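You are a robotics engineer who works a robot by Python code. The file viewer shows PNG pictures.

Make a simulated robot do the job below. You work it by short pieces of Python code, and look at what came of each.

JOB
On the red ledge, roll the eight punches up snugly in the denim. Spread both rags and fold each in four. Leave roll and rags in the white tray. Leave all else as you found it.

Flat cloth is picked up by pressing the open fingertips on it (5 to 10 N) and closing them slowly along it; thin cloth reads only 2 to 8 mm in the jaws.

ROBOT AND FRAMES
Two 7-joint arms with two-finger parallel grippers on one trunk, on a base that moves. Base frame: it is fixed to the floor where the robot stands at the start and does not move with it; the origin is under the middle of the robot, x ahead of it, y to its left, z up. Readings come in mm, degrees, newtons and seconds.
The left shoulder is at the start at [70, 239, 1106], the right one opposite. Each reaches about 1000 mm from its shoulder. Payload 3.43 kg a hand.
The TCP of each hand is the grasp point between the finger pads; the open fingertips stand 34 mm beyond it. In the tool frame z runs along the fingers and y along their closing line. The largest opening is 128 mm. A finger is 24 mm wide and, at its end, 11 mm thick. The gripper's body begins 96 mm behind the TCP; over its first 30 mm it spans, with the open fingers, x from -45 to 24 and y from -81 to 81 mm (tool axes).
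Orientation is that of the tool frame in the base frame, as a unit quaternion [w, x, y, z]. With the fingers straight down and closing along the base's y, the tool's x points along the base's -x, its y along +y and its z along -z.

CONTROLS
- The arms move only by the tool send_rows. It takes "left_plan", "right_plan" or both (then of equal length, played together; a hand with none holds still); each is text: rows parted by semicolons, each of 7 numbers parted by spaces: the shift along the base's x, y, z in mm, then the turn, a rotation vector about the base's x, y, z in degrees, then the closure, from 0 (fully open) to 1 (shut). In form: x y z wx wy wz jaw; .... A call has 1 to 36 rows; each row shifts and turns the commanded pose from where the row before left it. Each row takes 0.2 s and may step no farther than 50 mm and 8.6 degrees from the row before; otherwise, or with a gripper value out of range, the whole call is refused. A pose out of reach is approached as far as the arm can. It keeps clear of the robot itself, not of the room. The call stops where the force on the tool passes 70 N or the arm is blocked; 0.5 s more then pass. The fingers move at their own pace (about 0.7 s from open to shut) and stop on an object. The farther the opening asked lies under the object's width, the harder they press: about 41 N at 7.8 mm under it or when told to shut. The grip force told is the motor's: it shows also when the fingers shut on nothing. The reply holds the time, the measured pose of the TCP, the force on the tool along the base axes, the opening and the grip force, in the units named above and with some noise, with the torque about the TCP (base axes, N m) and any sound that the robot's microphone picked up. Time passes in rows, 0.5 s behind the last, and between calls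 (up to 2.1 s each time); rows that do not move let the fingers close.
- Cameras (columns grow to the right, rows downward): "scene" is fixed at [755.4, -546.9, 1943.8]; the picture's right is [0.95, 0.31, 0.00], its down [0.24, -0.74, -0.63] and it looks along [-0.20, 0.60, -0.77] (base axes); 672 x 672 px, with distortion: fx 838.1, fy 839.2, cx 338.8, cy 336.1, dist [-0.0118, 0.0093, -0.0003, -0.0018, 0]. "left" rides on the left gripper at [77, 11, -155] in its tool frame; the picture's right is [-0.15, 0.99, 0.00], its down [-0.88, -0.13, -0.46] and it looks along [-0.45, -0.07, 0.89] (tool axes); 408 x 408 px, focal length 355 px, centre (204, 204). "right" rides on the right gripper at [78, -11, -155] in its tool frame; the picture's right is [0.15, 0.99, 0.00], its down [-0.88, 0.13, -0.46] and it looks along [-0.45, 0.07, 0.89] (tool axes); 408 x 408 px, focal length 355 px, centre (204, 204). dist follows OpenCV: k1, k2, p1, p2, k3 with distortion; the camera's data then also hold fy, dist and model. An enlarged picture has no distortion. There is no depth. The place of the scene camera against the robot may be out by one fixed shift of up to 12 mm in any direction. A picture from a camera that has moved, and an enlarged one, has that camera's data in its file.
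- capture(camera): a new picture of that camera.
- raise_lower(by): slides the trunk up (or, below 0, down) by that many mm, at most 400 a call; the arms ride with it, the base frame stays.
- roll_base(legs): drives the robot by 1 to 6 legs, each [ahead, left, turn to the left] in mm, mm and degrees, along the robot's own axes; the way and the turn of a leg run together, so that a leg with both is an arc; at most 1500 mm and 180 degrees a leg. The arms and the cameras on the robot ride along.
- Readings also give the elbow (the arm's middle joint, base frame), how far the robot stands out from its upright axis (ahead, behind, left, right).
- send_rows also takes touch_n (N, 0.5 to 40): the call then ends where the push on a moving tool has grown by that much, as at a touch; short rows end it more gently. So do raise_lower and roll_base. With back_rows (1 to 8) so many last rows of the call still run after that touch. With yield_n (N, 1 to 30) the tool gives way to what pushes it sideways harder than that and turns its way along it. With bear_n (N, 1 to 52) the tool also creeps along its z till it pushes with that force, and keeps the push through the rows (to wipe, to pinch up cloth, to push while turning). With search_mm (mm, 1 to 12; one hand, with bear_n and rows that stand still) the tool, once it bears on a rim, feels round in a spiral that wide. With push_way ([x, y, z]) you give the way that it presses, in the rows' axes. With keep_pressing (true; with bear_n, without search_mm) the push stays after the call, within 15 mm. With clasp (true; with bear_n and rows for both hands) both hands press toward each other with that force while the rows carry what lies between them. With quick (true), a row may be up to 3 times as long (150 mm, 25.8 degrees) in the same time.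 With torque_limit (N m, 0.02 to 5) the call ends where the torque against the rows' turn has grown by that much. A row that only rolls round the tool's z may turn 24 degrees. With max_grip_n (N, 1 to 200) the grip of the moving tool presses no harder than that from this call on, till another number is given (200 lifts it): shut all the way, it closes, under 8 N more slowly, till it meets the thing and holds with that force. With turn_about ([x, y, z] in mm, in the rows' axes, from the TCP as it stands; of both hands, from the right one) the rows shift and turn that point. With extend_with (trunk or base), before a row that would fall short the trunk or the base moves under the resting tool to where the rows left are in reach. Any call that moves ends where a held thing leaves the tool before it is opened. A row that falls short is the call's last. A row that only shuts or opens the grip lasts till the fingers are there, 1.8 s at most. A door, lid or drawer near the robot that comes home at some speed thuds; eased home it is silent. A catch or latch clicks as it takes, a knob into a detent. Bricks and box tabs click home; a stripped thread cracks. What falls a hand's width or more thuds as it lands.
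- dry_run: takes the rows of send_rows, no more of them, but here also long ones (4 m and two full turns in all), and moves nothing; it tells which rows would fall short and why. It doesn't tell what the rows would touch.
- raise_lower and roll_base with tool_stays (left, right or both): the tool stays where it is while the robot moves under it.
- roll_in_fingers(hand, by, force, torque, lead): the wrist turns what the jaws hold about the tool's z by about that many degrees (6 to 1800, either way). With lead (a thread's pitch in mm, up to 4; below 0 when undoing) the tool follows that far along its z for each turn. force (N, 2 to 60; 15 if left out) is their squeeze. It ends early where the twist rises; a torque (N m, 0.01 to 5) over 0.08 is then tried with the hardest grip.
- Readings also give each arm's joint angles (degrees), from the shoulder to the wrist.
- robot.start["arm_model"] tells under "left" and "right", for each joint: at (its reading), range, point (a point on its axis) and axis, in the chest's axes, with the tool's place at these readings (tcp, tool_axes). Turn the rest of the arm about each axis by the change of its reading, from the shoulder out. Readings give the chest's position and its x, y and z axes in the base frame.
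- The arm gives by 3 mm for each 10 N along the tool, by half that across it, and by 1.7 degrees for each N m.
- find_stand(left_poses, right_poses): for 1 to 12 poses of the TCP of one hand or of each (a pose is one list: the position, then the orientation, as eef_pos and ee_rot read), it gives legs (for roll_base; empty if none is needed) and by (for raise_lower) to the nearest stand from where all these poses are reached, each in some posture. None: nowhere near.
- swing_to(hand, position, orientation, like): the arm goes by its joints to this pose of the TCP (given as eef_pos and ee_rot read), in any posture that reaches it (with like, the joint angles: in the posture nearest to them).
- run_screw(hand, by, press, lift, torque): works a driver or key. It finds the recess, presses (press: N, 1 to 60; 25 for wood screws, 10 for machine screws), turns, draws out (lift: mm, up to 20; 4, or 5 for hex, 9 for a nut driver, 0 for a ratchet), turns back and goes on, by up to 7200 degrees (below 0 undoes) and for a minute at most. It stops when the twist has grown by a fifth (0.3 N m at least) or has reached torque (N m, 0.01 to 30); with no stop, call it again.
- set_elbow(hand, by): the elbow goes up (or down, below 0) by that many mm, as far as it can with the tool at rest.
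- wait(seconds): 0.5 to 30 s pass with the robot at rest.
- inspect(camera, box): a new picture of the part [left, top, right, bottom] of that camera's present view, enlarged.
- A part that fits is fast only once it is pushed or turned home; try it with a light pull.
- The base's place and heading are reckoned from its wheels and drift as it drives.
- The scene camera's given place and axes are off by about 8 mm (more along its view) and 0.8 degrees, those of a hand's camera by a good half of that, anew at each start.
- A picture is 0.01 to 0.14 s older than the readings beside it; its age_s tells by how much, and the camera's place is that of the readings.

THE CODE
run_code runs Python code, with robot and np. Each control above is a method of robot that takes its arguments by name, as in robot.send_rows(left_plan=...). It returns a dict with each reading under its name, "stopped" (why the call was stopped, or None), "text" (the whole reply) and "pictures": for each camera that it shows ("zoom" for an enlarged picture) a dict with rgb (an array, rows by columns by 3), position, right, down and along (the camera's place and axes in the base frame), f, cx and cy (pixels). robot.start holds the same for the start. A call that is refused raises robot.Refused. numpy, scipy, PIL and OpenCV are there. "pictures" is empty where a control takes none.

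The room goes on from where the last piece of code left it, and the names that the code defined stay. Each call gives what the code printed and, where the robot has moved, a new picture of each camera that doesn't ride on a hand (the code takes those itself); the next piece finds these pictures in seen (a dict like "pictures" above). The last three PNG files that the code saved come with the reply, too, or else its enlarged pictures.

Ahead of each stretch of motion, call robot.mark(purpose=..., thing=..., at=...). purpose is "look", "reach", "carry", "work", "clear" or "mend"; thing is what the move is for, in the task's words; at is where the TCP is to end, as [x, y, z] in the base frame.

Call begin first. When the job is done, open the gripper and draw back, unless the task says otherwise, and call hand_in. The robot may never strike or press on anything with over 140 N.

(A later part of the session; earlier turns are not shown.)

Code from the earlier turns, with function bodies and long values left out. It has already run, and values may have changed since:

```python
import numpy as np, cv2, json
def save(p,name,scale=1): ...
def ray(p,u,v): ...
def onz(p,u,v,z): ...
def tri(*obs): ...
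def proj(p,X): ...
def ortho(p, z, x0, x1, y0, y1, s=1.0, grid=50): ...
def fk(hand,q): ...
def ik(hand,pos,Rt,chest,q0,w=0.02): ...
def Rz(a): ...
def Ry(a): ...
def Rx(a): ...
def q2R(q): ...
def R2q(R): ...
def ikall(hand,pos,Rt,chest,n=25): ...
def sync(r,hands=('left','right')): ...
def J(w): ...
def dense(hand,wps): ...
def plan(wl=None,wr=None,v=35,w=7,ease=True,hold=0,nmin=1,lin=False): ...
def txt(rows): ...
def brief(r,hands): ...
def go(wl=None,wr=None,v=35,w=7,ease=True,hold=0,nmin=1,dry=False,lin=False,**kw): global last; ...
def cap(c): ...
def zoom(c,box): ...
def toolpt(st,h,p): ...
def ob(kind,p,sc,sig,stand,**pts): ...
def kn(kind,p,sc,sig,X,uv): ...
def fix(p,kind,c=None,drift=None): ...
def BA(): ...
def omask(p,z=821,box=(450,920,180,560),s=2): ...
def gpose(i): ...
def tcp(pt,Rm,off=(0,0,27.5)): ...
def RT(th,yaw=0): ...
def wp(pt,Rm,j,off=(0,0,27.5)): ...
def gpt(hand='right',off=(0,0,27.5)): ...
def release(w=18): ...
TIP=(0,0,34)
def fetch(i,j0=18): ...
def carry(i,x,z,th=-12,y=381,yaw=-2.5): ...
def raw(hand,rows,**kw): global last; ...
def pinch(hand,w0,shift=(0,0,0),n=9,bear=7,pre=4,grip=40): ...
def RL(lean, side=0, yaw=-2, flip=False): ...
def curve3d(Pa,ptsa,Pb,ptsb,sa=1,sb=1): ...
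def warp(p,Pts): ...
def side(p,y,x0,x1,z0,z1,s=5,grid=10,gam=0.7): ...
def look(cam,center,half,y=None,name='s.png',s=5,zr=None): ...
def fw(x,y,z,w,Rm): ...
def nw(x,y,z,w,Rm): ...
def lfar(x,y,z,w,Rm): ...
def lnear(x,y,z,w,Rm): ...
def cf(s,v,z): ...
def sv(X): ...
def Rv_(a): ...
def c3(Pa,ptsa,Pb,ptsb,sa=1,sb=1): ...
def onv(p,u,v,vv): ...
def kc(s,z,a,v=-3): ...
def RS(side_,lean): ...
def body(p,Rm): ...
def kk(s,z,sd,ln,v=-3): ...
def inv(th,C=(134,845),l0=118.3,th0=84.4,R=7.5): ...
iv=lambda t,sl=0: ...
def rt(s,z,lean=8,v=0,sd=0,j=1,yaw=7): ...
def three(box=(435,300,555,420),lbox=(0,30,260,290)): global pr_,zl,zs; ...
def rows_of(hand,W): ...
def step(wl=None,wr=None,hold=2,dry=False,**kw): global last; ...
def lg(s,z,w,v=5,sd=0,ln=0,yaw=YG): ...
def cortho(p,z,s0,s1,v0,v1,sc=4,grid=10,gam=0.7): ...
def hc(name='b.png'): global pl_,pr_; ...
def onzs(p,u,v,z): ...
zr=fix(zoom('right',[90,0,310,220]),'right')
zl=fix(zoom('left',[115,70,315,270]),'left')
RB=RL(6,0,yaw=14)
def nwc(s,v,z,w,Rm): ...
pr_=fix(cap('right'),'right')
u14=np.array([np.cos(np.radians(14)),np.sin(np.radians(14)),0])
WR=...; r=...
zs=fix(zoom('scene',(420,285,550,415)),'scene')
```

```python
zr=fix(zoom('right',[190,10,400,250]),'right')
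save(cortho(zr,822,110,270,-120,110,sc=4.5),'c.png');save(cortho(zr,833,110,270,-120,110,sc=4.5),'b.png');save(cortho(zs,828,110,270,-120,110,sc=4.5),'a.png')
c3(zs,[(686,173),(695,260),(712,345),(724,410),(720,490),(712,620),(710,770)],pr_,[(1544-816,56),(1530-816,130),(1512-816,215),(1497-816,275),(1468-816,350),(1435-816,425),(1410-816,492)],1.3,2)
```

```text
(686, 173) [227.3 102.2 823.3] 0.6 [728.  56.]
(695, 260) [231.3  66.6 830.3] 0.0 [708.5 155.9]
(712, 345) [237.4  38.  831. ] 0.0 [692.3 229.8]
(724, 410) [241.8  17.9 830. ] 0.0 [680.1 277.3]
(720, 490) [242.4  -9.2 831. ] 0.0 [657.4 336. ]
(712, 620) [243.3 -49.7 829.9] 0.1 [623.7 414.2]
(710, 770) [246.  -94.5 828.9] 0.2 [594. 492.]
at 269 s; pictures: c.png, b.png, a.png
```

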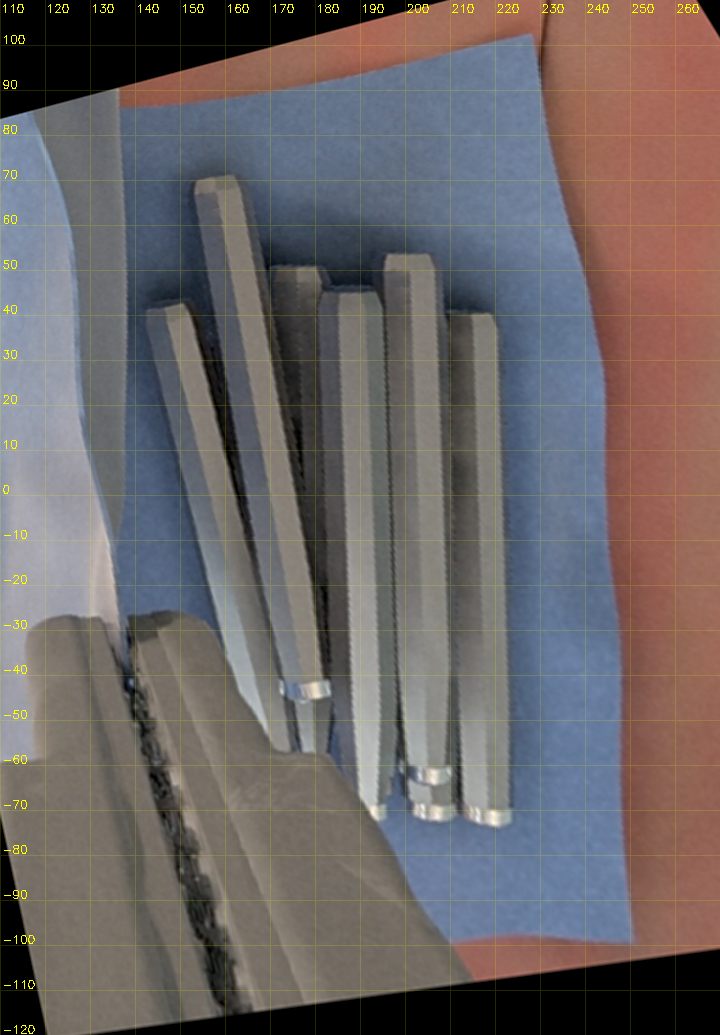

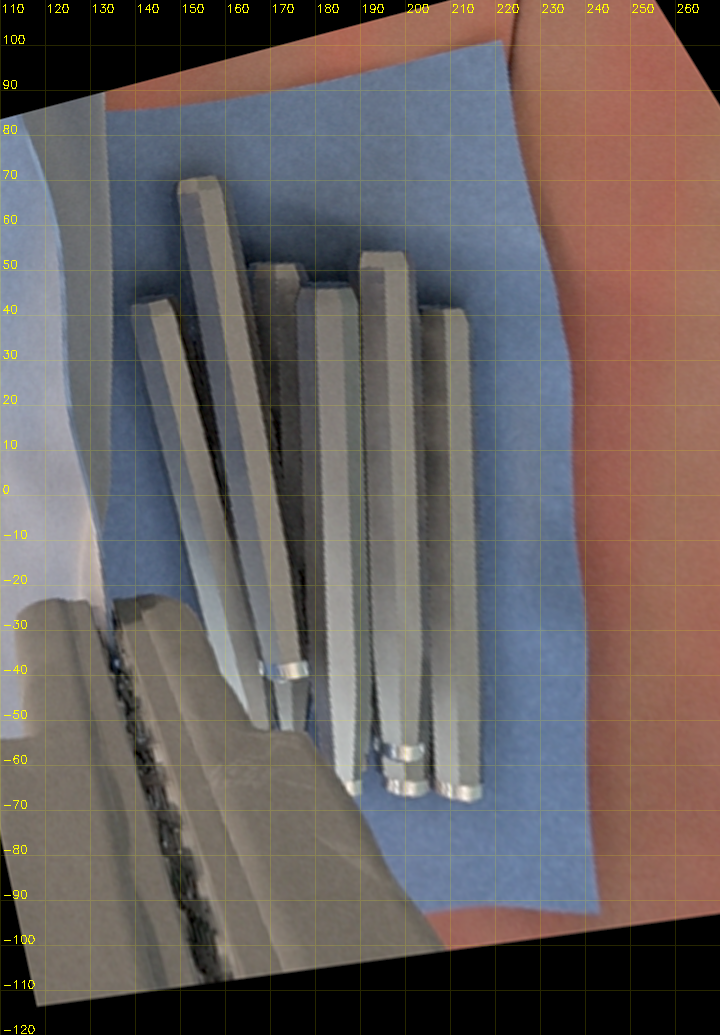

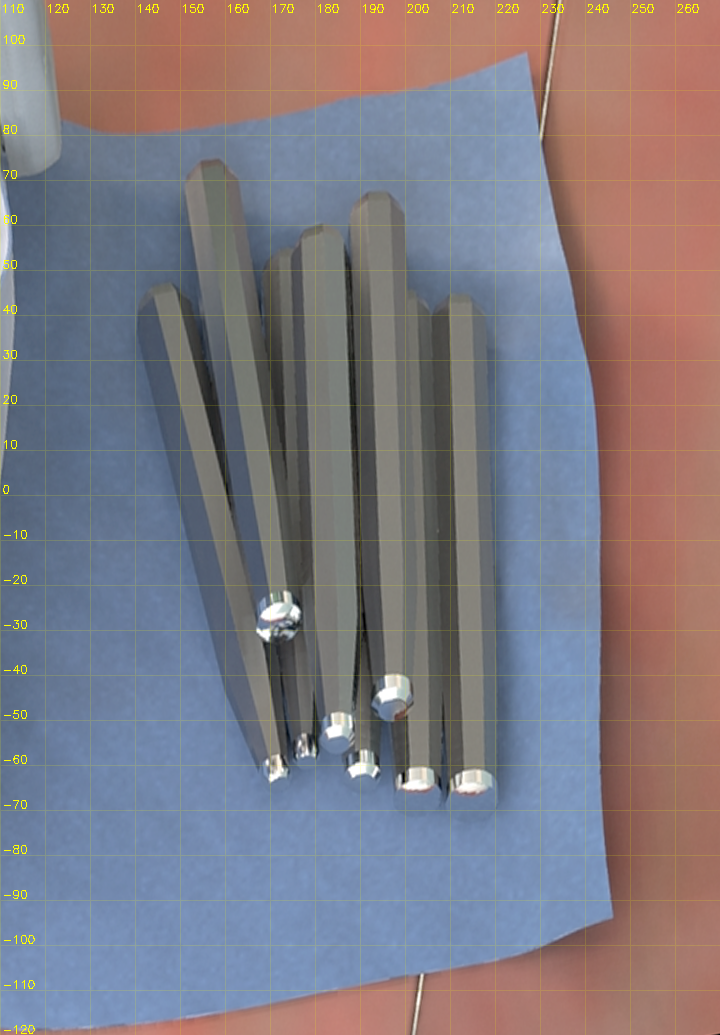

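```python
RP=RL(0,-11,yaw=16)
KL=(-12,0,34)   # leading (-v) tip corner
def lp(s,v,z,Rm=RP,j=1,off=KL): return wp(cf(s,v,z),Rm,j,off)
WL=[wp(cf(172,118,885),RL(0,-20,yaw=12),J(10),TIP),lp(155,82,850),lp(155,79,829.5)]
WR=[rt(95,912,lean=15,v=-8,yaw=13),rt(82,902,lean=21,v=-11,yaw=13),rt(72,895,lean=26,v=-13,yaw=13)]
print(body(WL[-1][0],WL[-1][1]));print(body(WR[-1][0],WR[-1][1]))
go(wl=WL,wr=WR,dry=True)
robot.mark(purpose='mend',thing='punch that sticks out: push it in line',at=[float(x) for x in lp(160,49,829.5)[0]])
r=go(wl=WL,wr=WR,v=[28,25,14],w=6)
pl_=fix(cap('left'),'left');save(cortho(pl_,828,110,270,-120,110,sc=4.5),'c.png')
r=go(wl=[lp(160,49,829.5)],v=7,hold=1,touch_n=6)
hc();zs=fix(zoom('scene',(420,285,550,415)),'scene'); save((255*(zs['rgb']/255.)**0.8).astype(np.uint8),'a.png',1.3)
```

```text
{'cam': array([147., 203., 998.]), 'b1': array([ 66., 126., 950.]), 'b2': array([226., 151., 950.]), 'b3': array([ 76.,  59., 963.]), 'b4': array([236.,  84., 963.]), 'tipup': array([145.,  77., 830.]), 'wrist': array([ 145.,  144., 1106.])}
{'cam': array([  -9.,   56., 1070.]), 'b1': array([-60.,  -3., 976.]), 'b2': array([  85.,   13., 1047.]), 'b3': array([-52., -71., 976.]), 'b4': array([  92.,  -56., 1047.]), 'tipup': array([ 64., -26., 891.]), 'wrist': array([ -52.,  -26., 1150.])}
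6 rows: every row is in reach
t=272.1 stopped=None
 left pos [678.1 478.1 860.2] err [-0.1  2.2 -0.4] [-0.4  0.1 -0.2] F [0.2, 0.9, -0.5] T [-0.19, 0.02, -0.01] w 0.0 g 31.6 q [  99   40 -104  105   96  -69  -11] el [486.0, 806.0, 1150.0]
 right pos [597.3 353.8 926. ] err [-0.2  0.3  0.4] [-0.   0.   0.1] F [0.5, 0.3, 1.0] T [-0.05, 0.2, 0.01] w 1.7 g 19.7 q [ 119   10 -115  122 -103   63   13] el [520.0, 33.0, 1300.0]
 left joints allow a turn about the tool's z of: [160.0, -180.0] | right joints allow a turn about the tool's z of: [180.0, -190.0]
t=274.2 stopped=None
 left pos [686.5 448.5 860.4] err [-0.3  1.8 -0.2] [-0.2  0.1 -0.2] F [0.4, 1.2, -1.1] T [-0.22, 0.09, -0.04] w 0.0 g 32.2 q [  98   36 -103  102   96  -69   -9] el [503.0, 781.0, 1149.0]
 left joints allow a turn about the tool's z of: [160.0, -180.0]
at 274 s; pictures: scene, c.png, b.png, a.png
```

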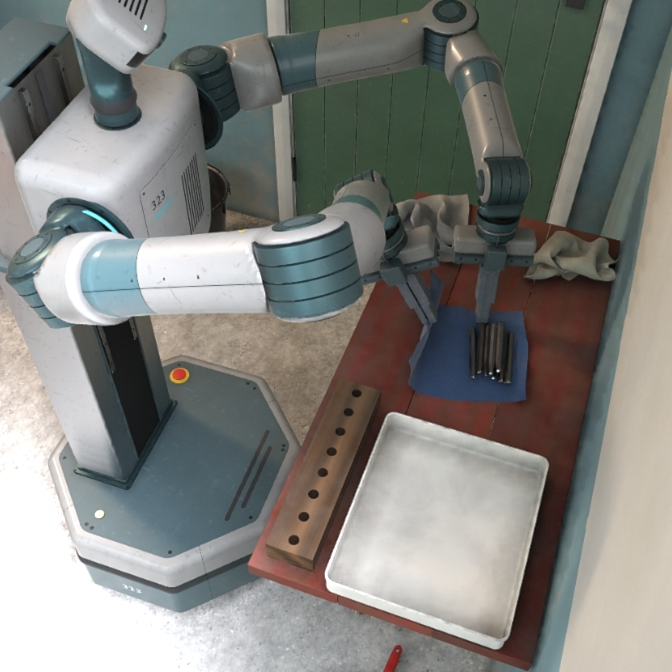

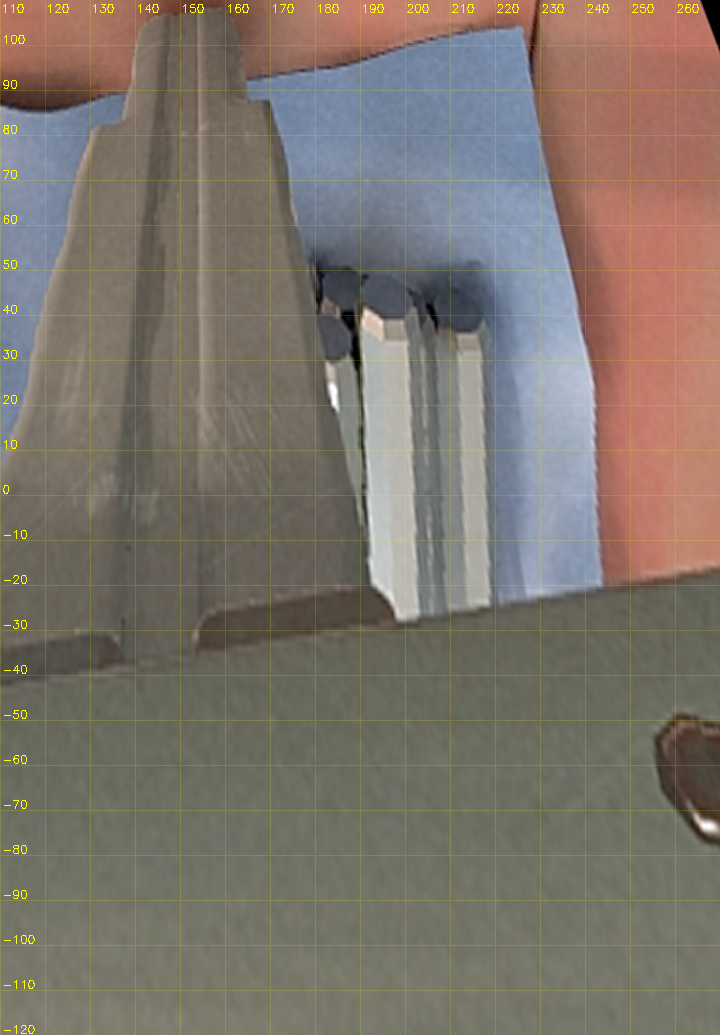

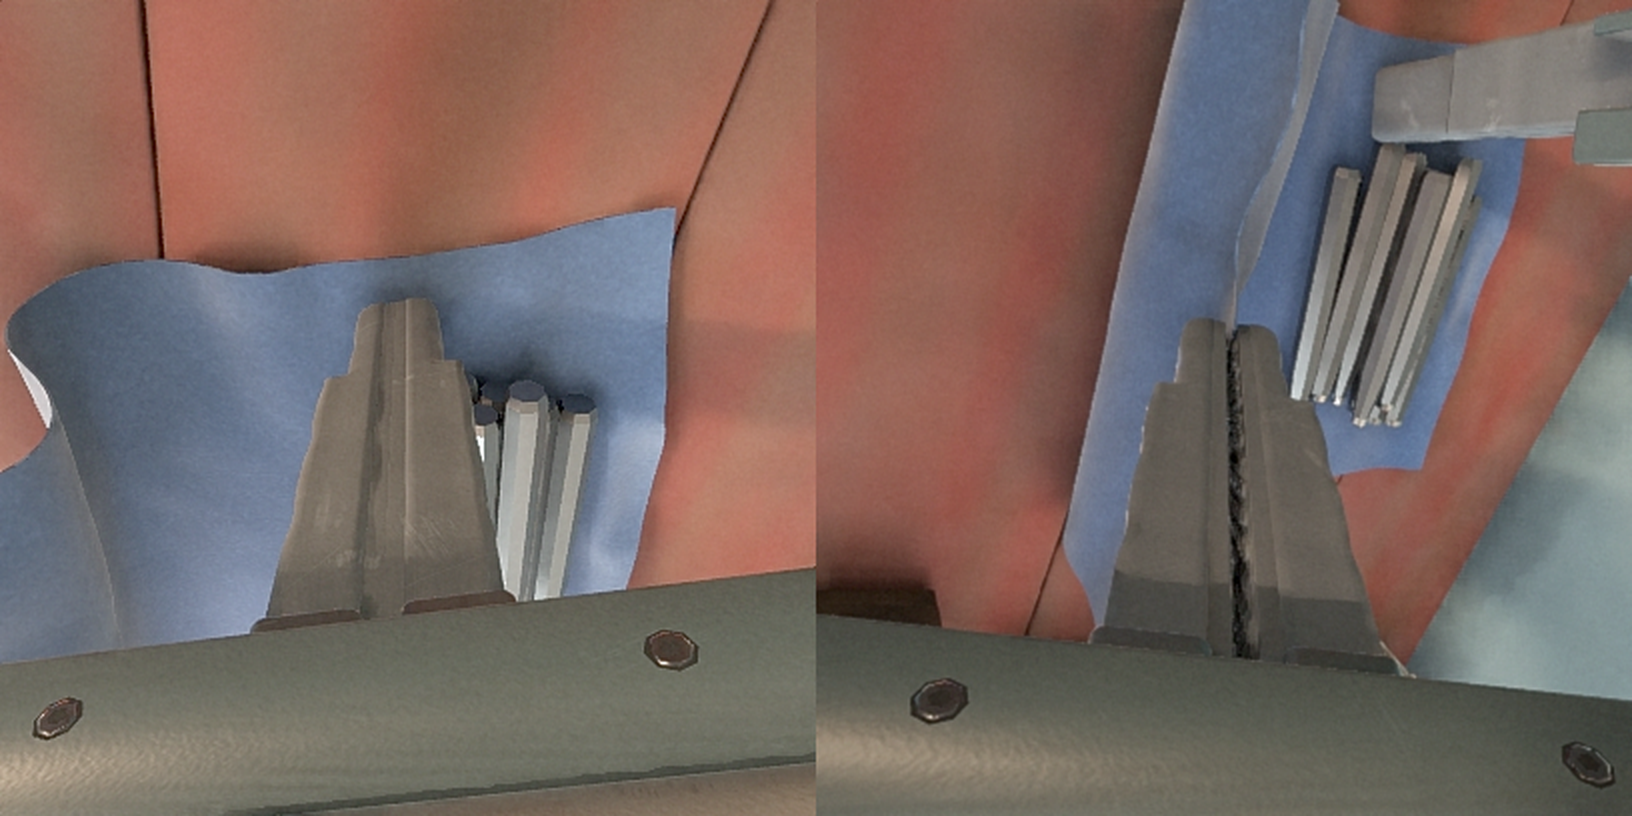

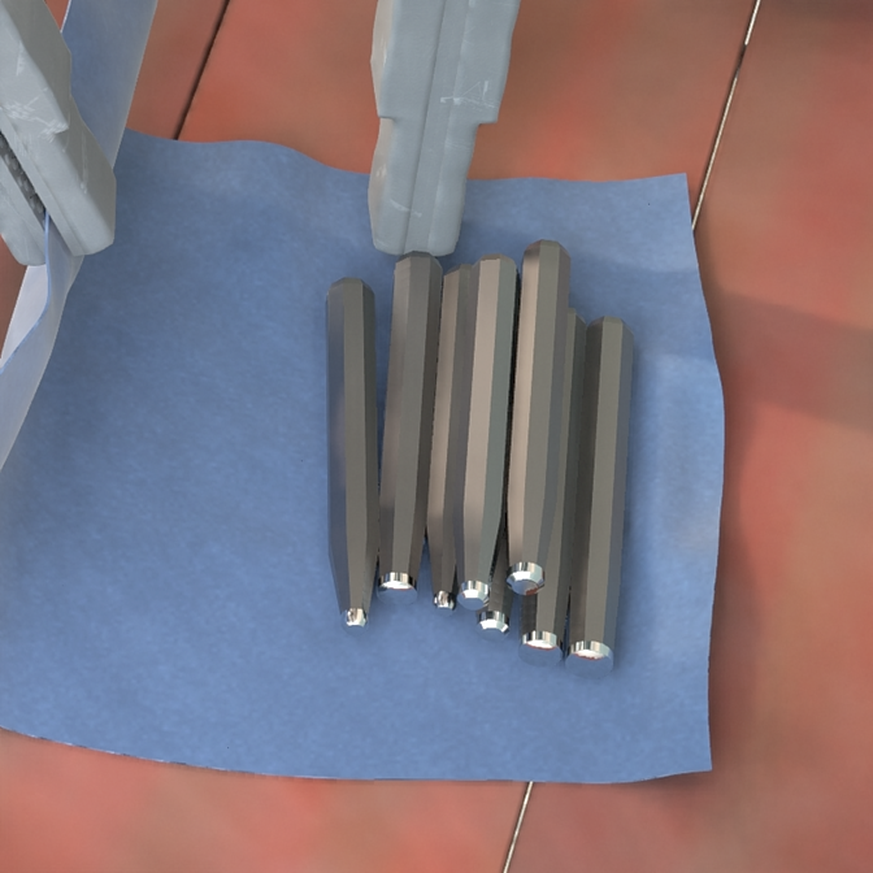

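```python
RA=RL(0,-3,yaw=9)
WL=[lp(162,56,845),wp(cf(195,45,866),RL(0,-7,yaw=12),J(14),TIP),nwc(231,9,858,24,RA),nwc(234.3,2,840,24,RA),nwc(234.3,2,826,24,RA)]
print(body(WL[-1][0],WL[-1][1]))
robot.mark(purpose='mend',thing='denim: grip its short end to rewrap',at=[float(x) for x in WL[-1][0]])
r=go(wl=WL,v=[20,30,28,16,8],w=6,hold=1)
pl_=fix(cap('left'),'left');save(cortho(pl_,824,180,290,-50,60,sc=7),'c.png');hc()
```

```text
{'cam': array([ 254.,   90., 1011.]), 'b1': array([164.,  30., 955.]), 'b2': array([326.,  36., 955.]), 'b3': array([167., -39., 958.]), 'b4': array([329., -33., 958.]), 'tipup': array([237., -10., 827.]), 'wrist': array([ 246.,   17., 1110.])}
t=276.8 stopped=None
 left pos [782.7 396.6 859.3] err [-0.2  1.4 -0.7] [-0.1 -0.1 -0.1] F [0.3, 0.4, 0.2] T [-0.07, 0.04, 0.0] w 23.5 g 0.1 q [  97   18 -104   74  101  -78  -27] el [554.0, 660.0, 1147.0]
 left joints allow a turn about the tool's z of: [140.0, -210.0]
at 277 s; pictures: scene, c.png, b.png
```

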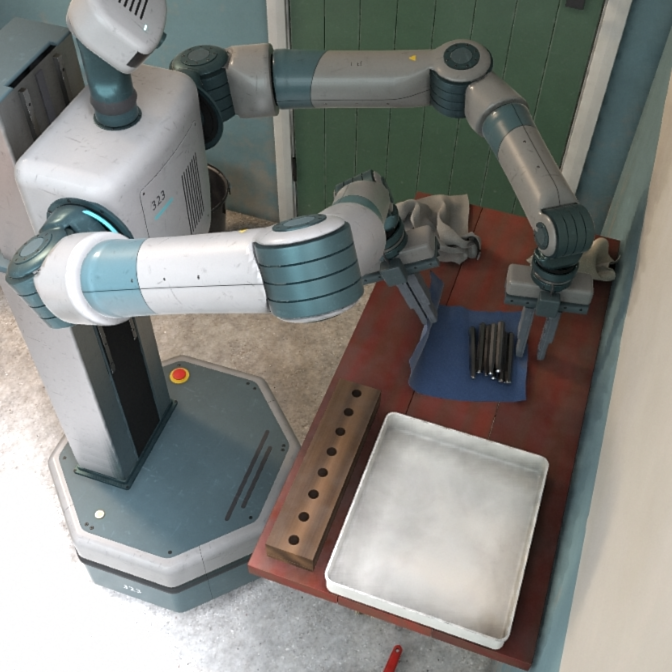

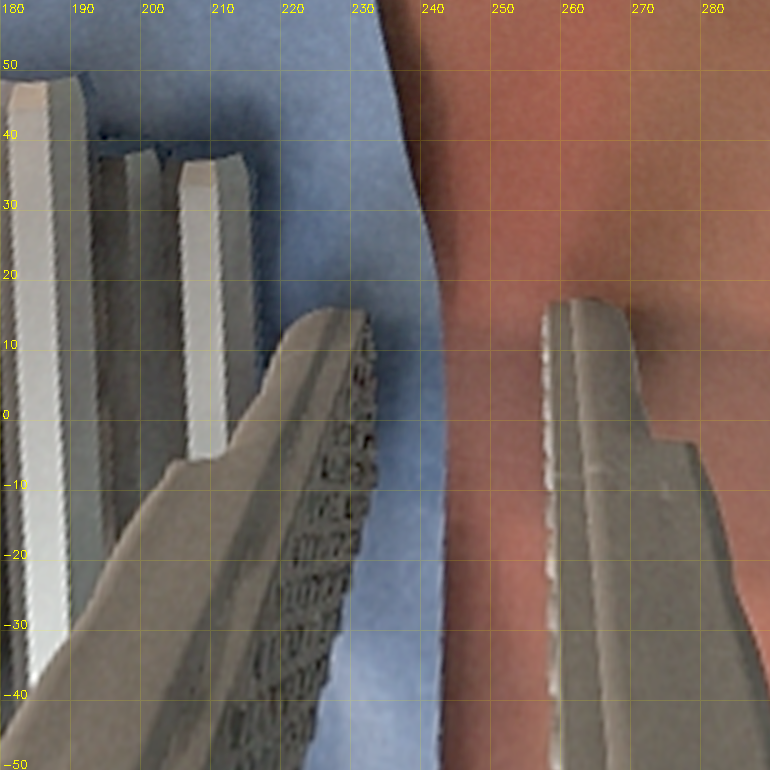

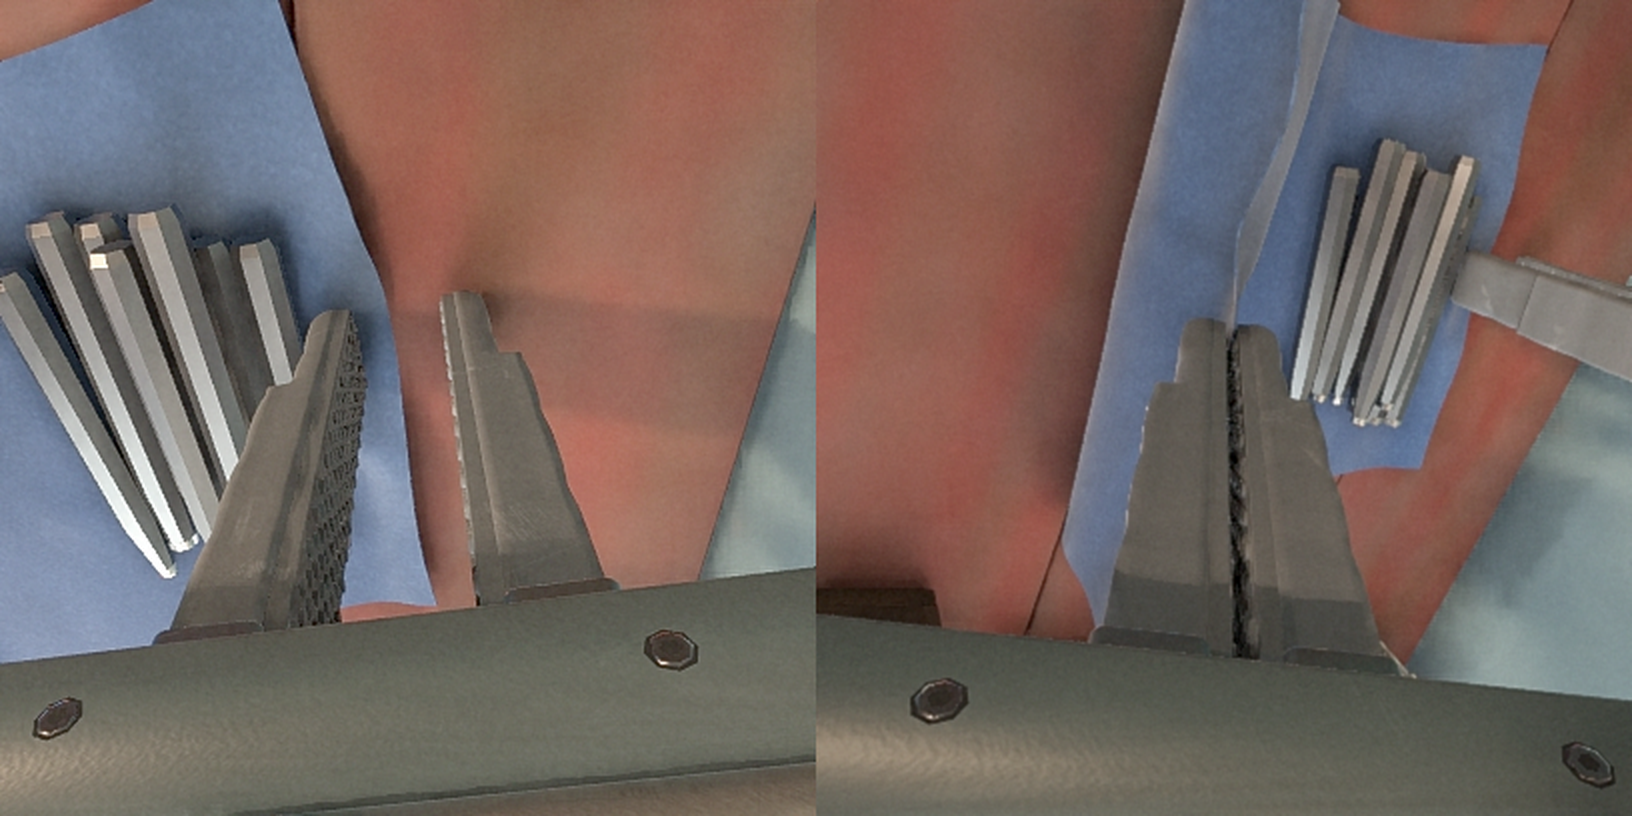

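```python
u9=np.array([np.cos(np.radians(9)),np.sin(np.radians(9)),0])
robot.mark(purpose='mend',thing='denim: pinch its short end',at=[float(x) for x in cf(228,2,875)])
n=7;w0=24
rows=[list(-2*u9)+[0,0,0,J(w0)]]+[[0,0,0,0,0,0,J(w0)]]*2+[list(-12*u9/n)+[0,0,0,J(w0*(1-k/n))] for k in range(1,n+1)]+[[0,0,0,0,0,0,1]]*3
r=raw('left',rows,bear_n=6,max_grip_n=200)
r=raw('left',[[-1,0,7,0,0,0,1],[-3,-0.5,10,0,0,0,1],[0,0,0,0,0,0,1]])
print(sv(gpt('left',TIP)))
hc();zs=fix(zoom('scene',(420,285,550,415)),'scene'); save((255*(zs['rgb']/255.)**0.8).astype(np.uint8),'a.png',1.3)
```

```text
t=279.6 stopped=None
 left pos [769.2 393.3 859.2] err [0. 0. 0.] [0. 0. 0.] F [2.7, 1.3, 6.2] T [-0.1, 0.03, -0.01] w 1.4 g 27.5 q [  97   19 -103   77  100  -78  -24] el [553.0, 666.0, 1148.0]
 left joints allow a turn about the tool's z of: [140.0, -200.0]
t=280.7 stopped=None
 left pos [764.2 393.3 872.4] err [0. 0. 0.] [0. 0. 0.] F [0.4, 0.5, -1.3] T [-0.17, 0.06, -0.01] w 1.4 g 28.1 q [  98   20 -103   79  100  -79  -24] el [551.0, 670.0, 1155.0]
 left joints allow a turn about the tool's z of: [140.0, -200.0]
[227.6   2.8 838.4]
at 281 s; pictures: scene, b.png, a.png
```

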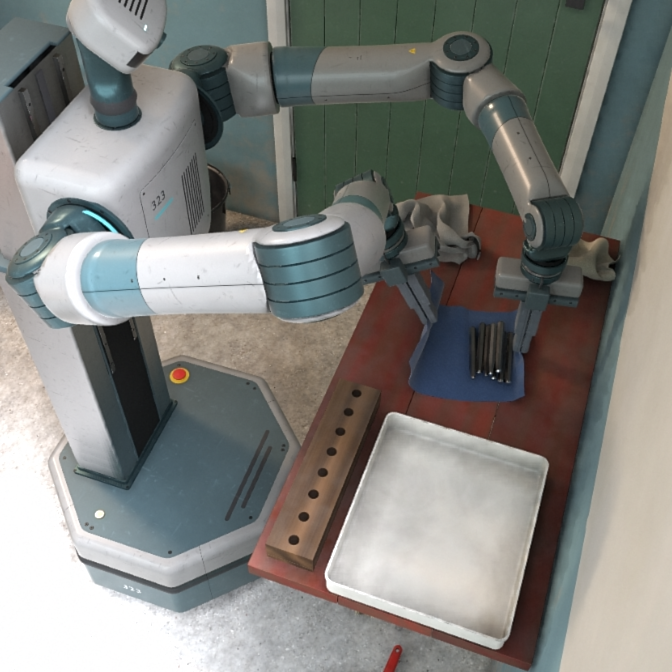

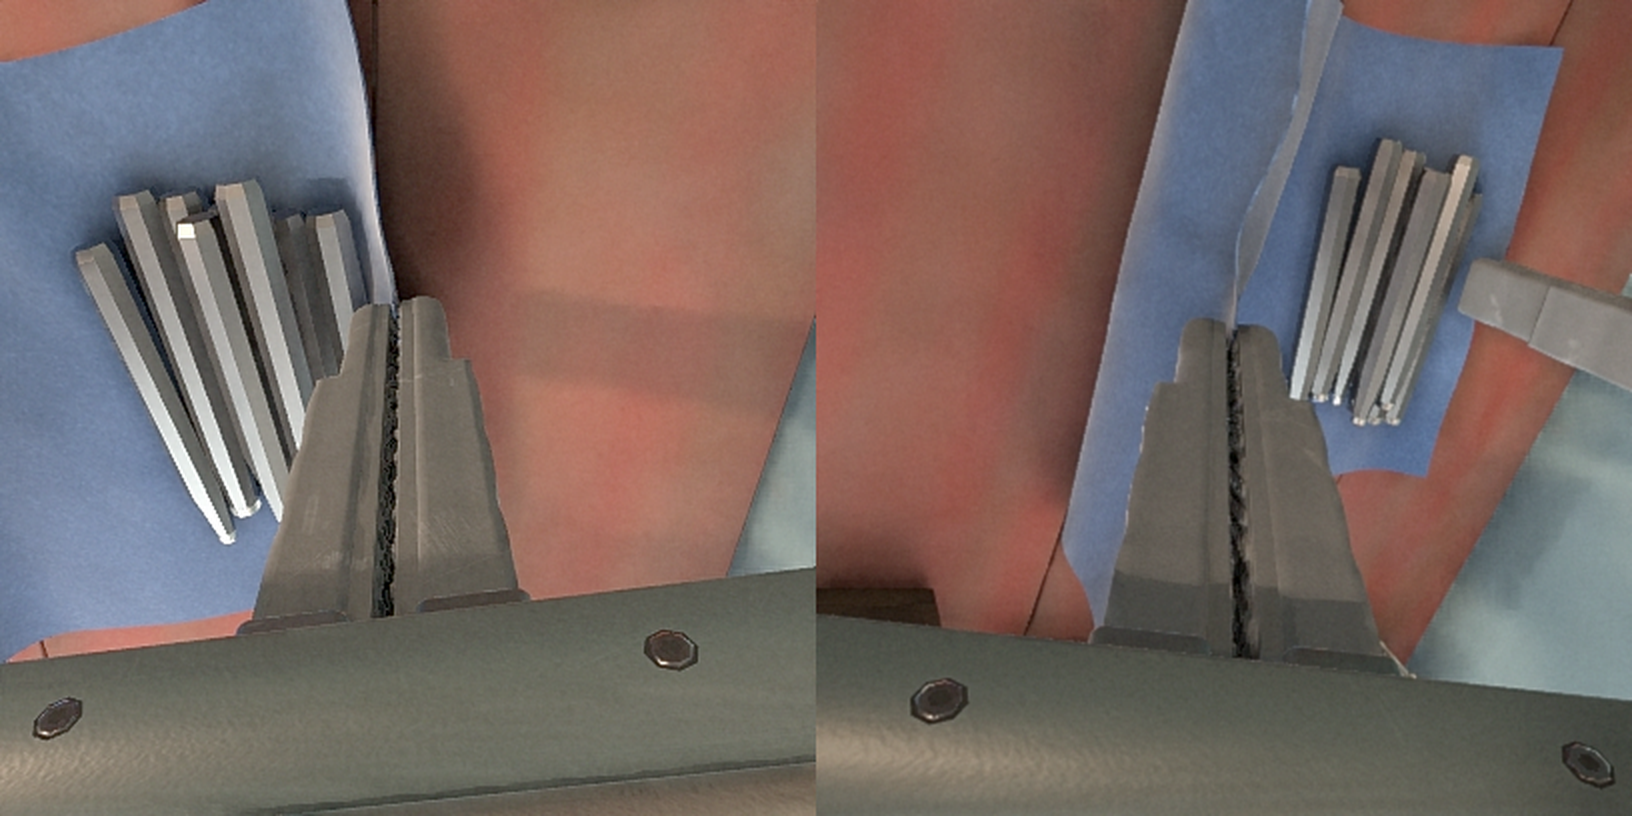

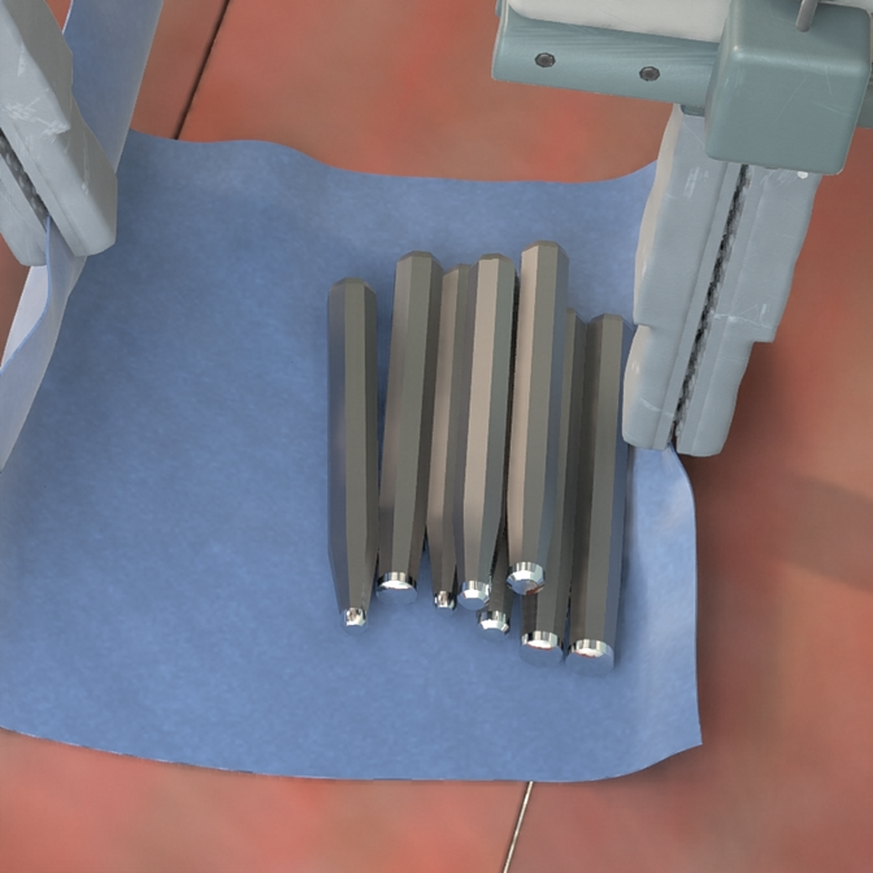

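```python
pa=gpt('left',TIP)[:2].copy()
YF=12.5
U=np.array([np.cos(np.radians(YF)),np.sin(np.radians(YF))]);V=np.array([-U[1],U[0]]);N0=pa-228*U
print(N0,sv(gpt('left',TIP)),sv(gpt('right',TIP)))
def rt(s,z,lean=8,v=0,sd=0,j=1,yaw=None): return wp(cf(s,v,z),RL(lean,sd,yaw=YF if yaw is None else yaw),j,TIP)
WL=[rt(212,850,lean=-3,sd=-3,yaw=10),rt(193,866,lean=-9,sd=-3,yaw=11),rt(174,884,lean=-15,sd=-3,yaw=12),rt(156,901,lean=-20,sd=-3)]
WR=[rt(78,922,lean=28),rt(81,940,lean=30),rt(77,938,lean=33),rt(70,928,lean=35)]
print(body(WL[-1][0],WL[-1][1]));print(body(WR[-1][0],WR[-1][1]))
go(wl=WL,wr=WR,dry=True)
robot.mark(purpose='work',thing='denim: gather the punches in a sling',at=[float(x) for x in WL[-1][0]])
r=go(wl=WL,wr=WR,v=12,w=4,hold=3)
hc();zs=fix(zoom('scene',(390,280,520,410)),'scene'); save((255*(zs['rgb']/255.)**0.7).astype(np.uint8),'a.png',1.3)
```

```text
[541.9 342.1] [228.    0.  838.4] [ 71.6  -0.8 895. ]
{'cam': array([ 231.,   86., 1071.]), 'b1': array([ 124.,   32., 1049.]), 'b2': array([277.,  29., 994.]), 'b3': array([ 124.,  -37., 1053.]), 'b4': array([277., -40., 998.]), 'tipup': array([147., -12., 905.]), 'wrist': array([ 253.,   14., 1168.])}
{'cam': array([ -29.,   77., 1089.]), 'b1': array([-71.,  24., 988.]), 'b2': array([  62.,   24., 1081.]), 'b3': array([-71., -45., 988.]), 'b4': array([  62.,  -45., 1081.]), 'tipup': array([ 62., -12., 922.]), 'wrist': array([ -93.,    0., 1161.])}
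5 rows: every row is in reach
t=284.7 stopped=None
 left pos [705.6 379.7 933. ] err [ 0.4 -0.4  0.1] [-0.1  0.1 -0. ] F [0.7, 1.3, -0.4] T [-0.28, -0.09, 0.07] w 1.4 g 26.7 q [ 99  18 -97  73 119 -93 -24] el [552.0, 661.0, 1164.0]
 right pos [591.4 352.9 955.5] err [ 0.2 -0.2 -0.4] [0.1 0.1 0.2] F [0.0, -0.1, 1.0] T [0.05, 0.16, 0.05] w 1.7 g 19.7 q [ 122   10 -114  128 -112   67   23] el [510.0, 35.0, 1321.0]
 left joints allow a turn about the tool's z of: [150.0, -220.0] | right joints allow a turn about the tool's z of: [170.0, -210.0]
at 285 s; pictures: scene, b.png, a.png
```

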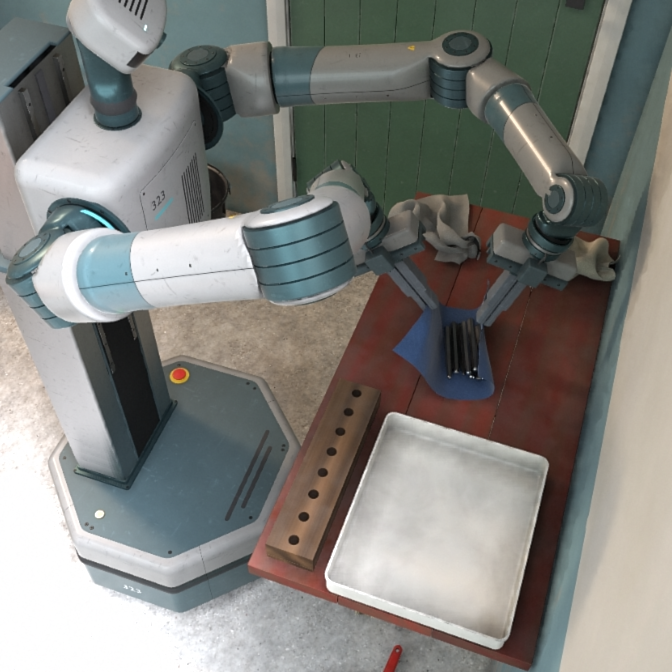

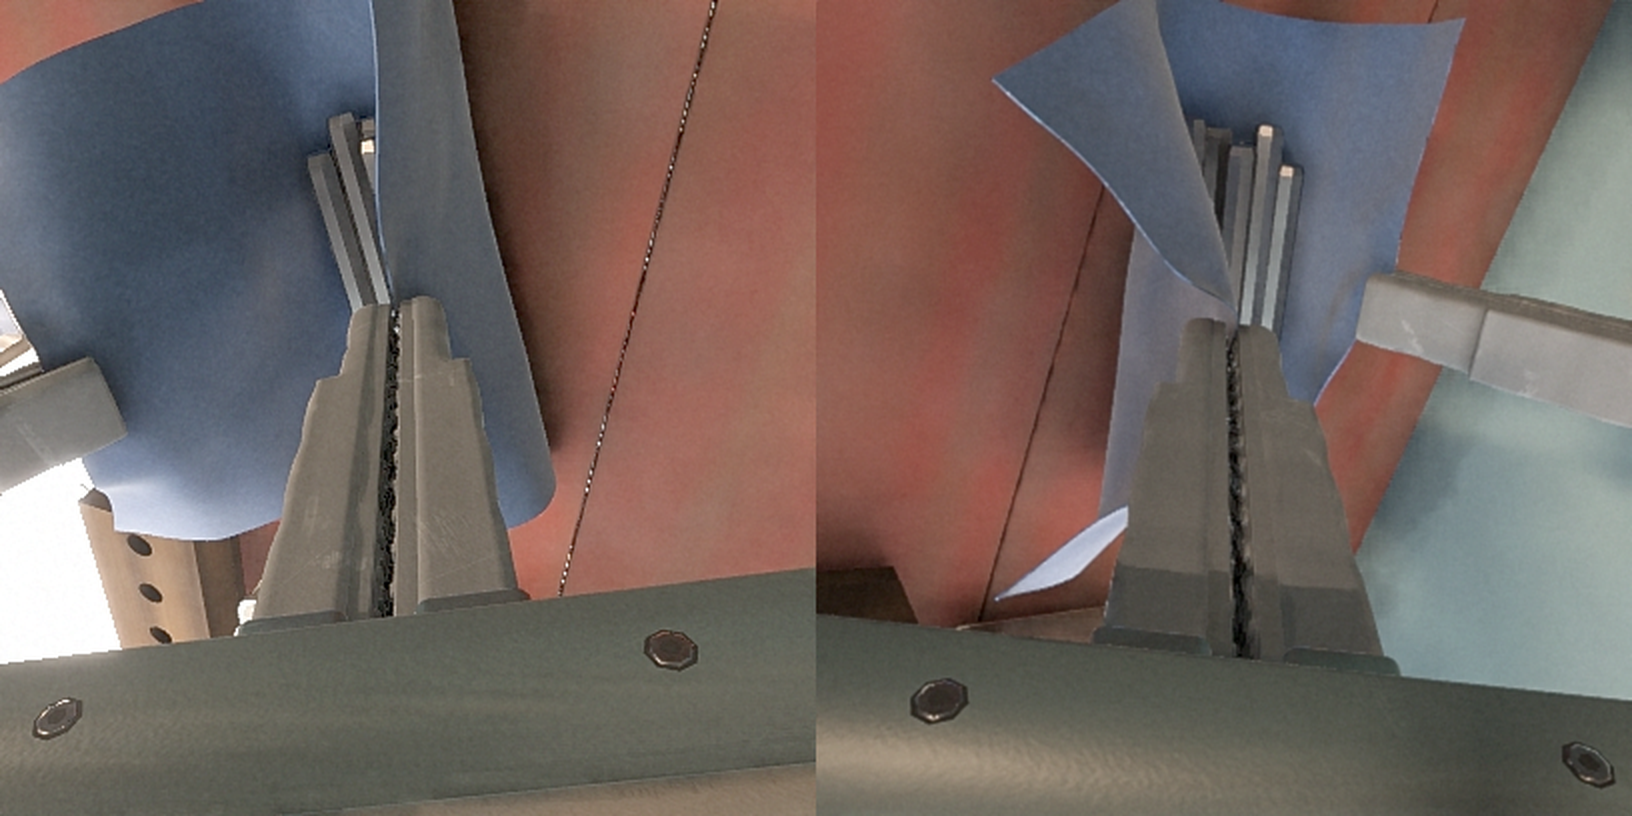

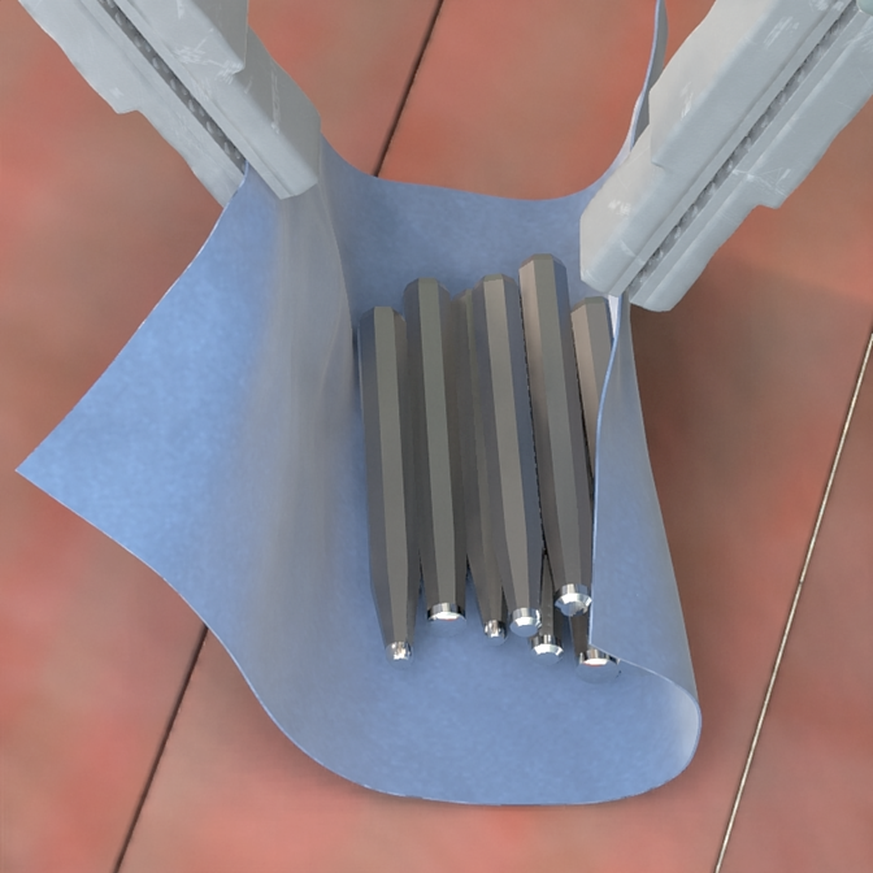

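```python
for nm,px,z in [('b1 tip',(401,650),827.5),('b2 tip',(446,617),827.5),('b3',(494,630),827.5),('b4',(546,647),827.5),('b5',(597,663),827.5),('t1',(524,622),838),('t2',(573,600),838),('b1 head',(383,312),833),('b2 head',(428,283),833),('t1 head',(494,278),844),('t2 head',(541,260),844),('t3 head',(592,302),844),('loop rear',(701,722),832)]:
    print(nm,onzs(zs,px[0]/1.3,px[1]/1.3,z))
save(cortho(zs,828,60,200,-120,110,sc=4.5),'c.png')
```

```text
b1 tip [112.8 -65.  827.5]
b2 tip [123.6 -53.5 827.5]
b3 [135.6 -56.2 827.5]
b4 [148.4 -60.  827.5]
b5 [161.  -63.6 827.5]
t1 [141.7 -60.9 838. ]
t2 [153.7 -52.8 838. ]
b1 head [104.9  39.4 833. ]
b2 head [116.2  50.6 833. ]
t1 head [132.1  44.7 844. ]
t2 head [144.   52.2 844. ]
t3 head [157.2  39.4 844. ]
loop rear [185.7 -82.1 832. ]
at 285 s; pictures: c.png
```

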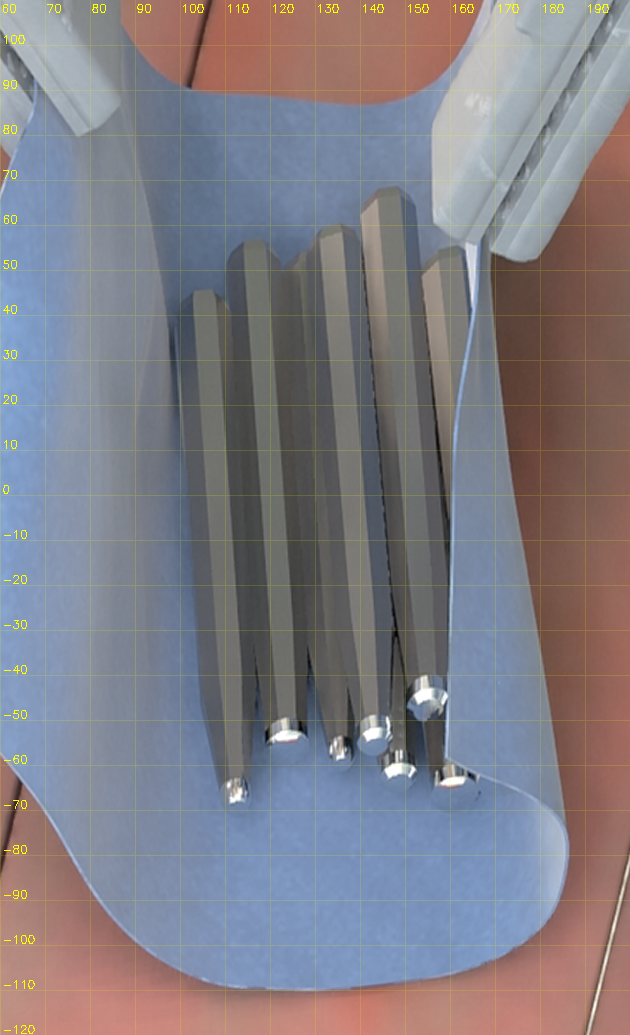

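```python
WL=[rt(157,904,lean=-21,sd=-3),rt(158,907,lean=-22,sd=-3)]
WR=[rt(84,941,lean=39),rt(104,948,lean=43)]
print(body(WL[-1][0],WL[-1][1]));print(body(WR[-1][0],WR[-1][1]))
go(wl=WL,wr=WR,dry=True)
r=go(wl=WL,wr=WR,v=7,w=4,hold=3)
hc();zs=fix(zoom('scene',(400,290,520,410)),'scene'); save((255*(zs['rgb']/255.)**0.7).astype(np.uint8),'a.png',1.3)
save(cortho(zs,828,60,200,-120,110,sc=4.5),'c.png')
```

```text
{'cam': array([ 239.,   86., 1074.]), 'b1': array([ 132.,   32., 1056.]), 'b2': array([282.,  29., 996.]), 'b3': array([ 132.,  -37., 1060.]), 'b4': array([282., -40., 999.]), 'tipup': array([149., -12., 911.]), 'wrist': array([ 264.,   14., 1170.])}
{'cam': array([ -17.,   77., 1094.]), 'b1': array([-44.,  24., 988.]), 'b2': array([  75.,   24., 1098.]), 'b3': array([-44., -45., 988.]), 'b4': array([  75.,  -45., 1098.]), 'tipup': array([ 97., -12., 941.]), 'wrist': array([ -90.,    0., 1156.])}
2 rows: every row is in reach
t=286.9 stopped=None
 left pos [708.8 380.3 937.8] err [ 0.5 -0.4 -0.7] [-0.1  0.4  0.1] F [0.2, 1.4, -1.8] T [-0.3, -0.15, 0.07] w 1.4 g 27.7 q [ 98  17 -97  70 120 -96 -26] el [554.1, 655.0, 1162.0]
 right pos [621.7 360.2 972.4] err [ 0.9  0.6 -0.5] [ 0.1 -0.   0.1] F [-0.3, -0.8, -1.5] T [0.08, 0.16, 0.11] w 1.7 g 18.9 q [ 122    9 -115  128 -120   69   26] el [509.0, 39.0, 1322.0]
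 left joints allow a turn about the tool's z of: [150.0, -220.0] | right joints allow a turn about the tool's z of: [180.0, -160.0]
at 287 s; pictures: scene, b.png, a.png, c.png
```

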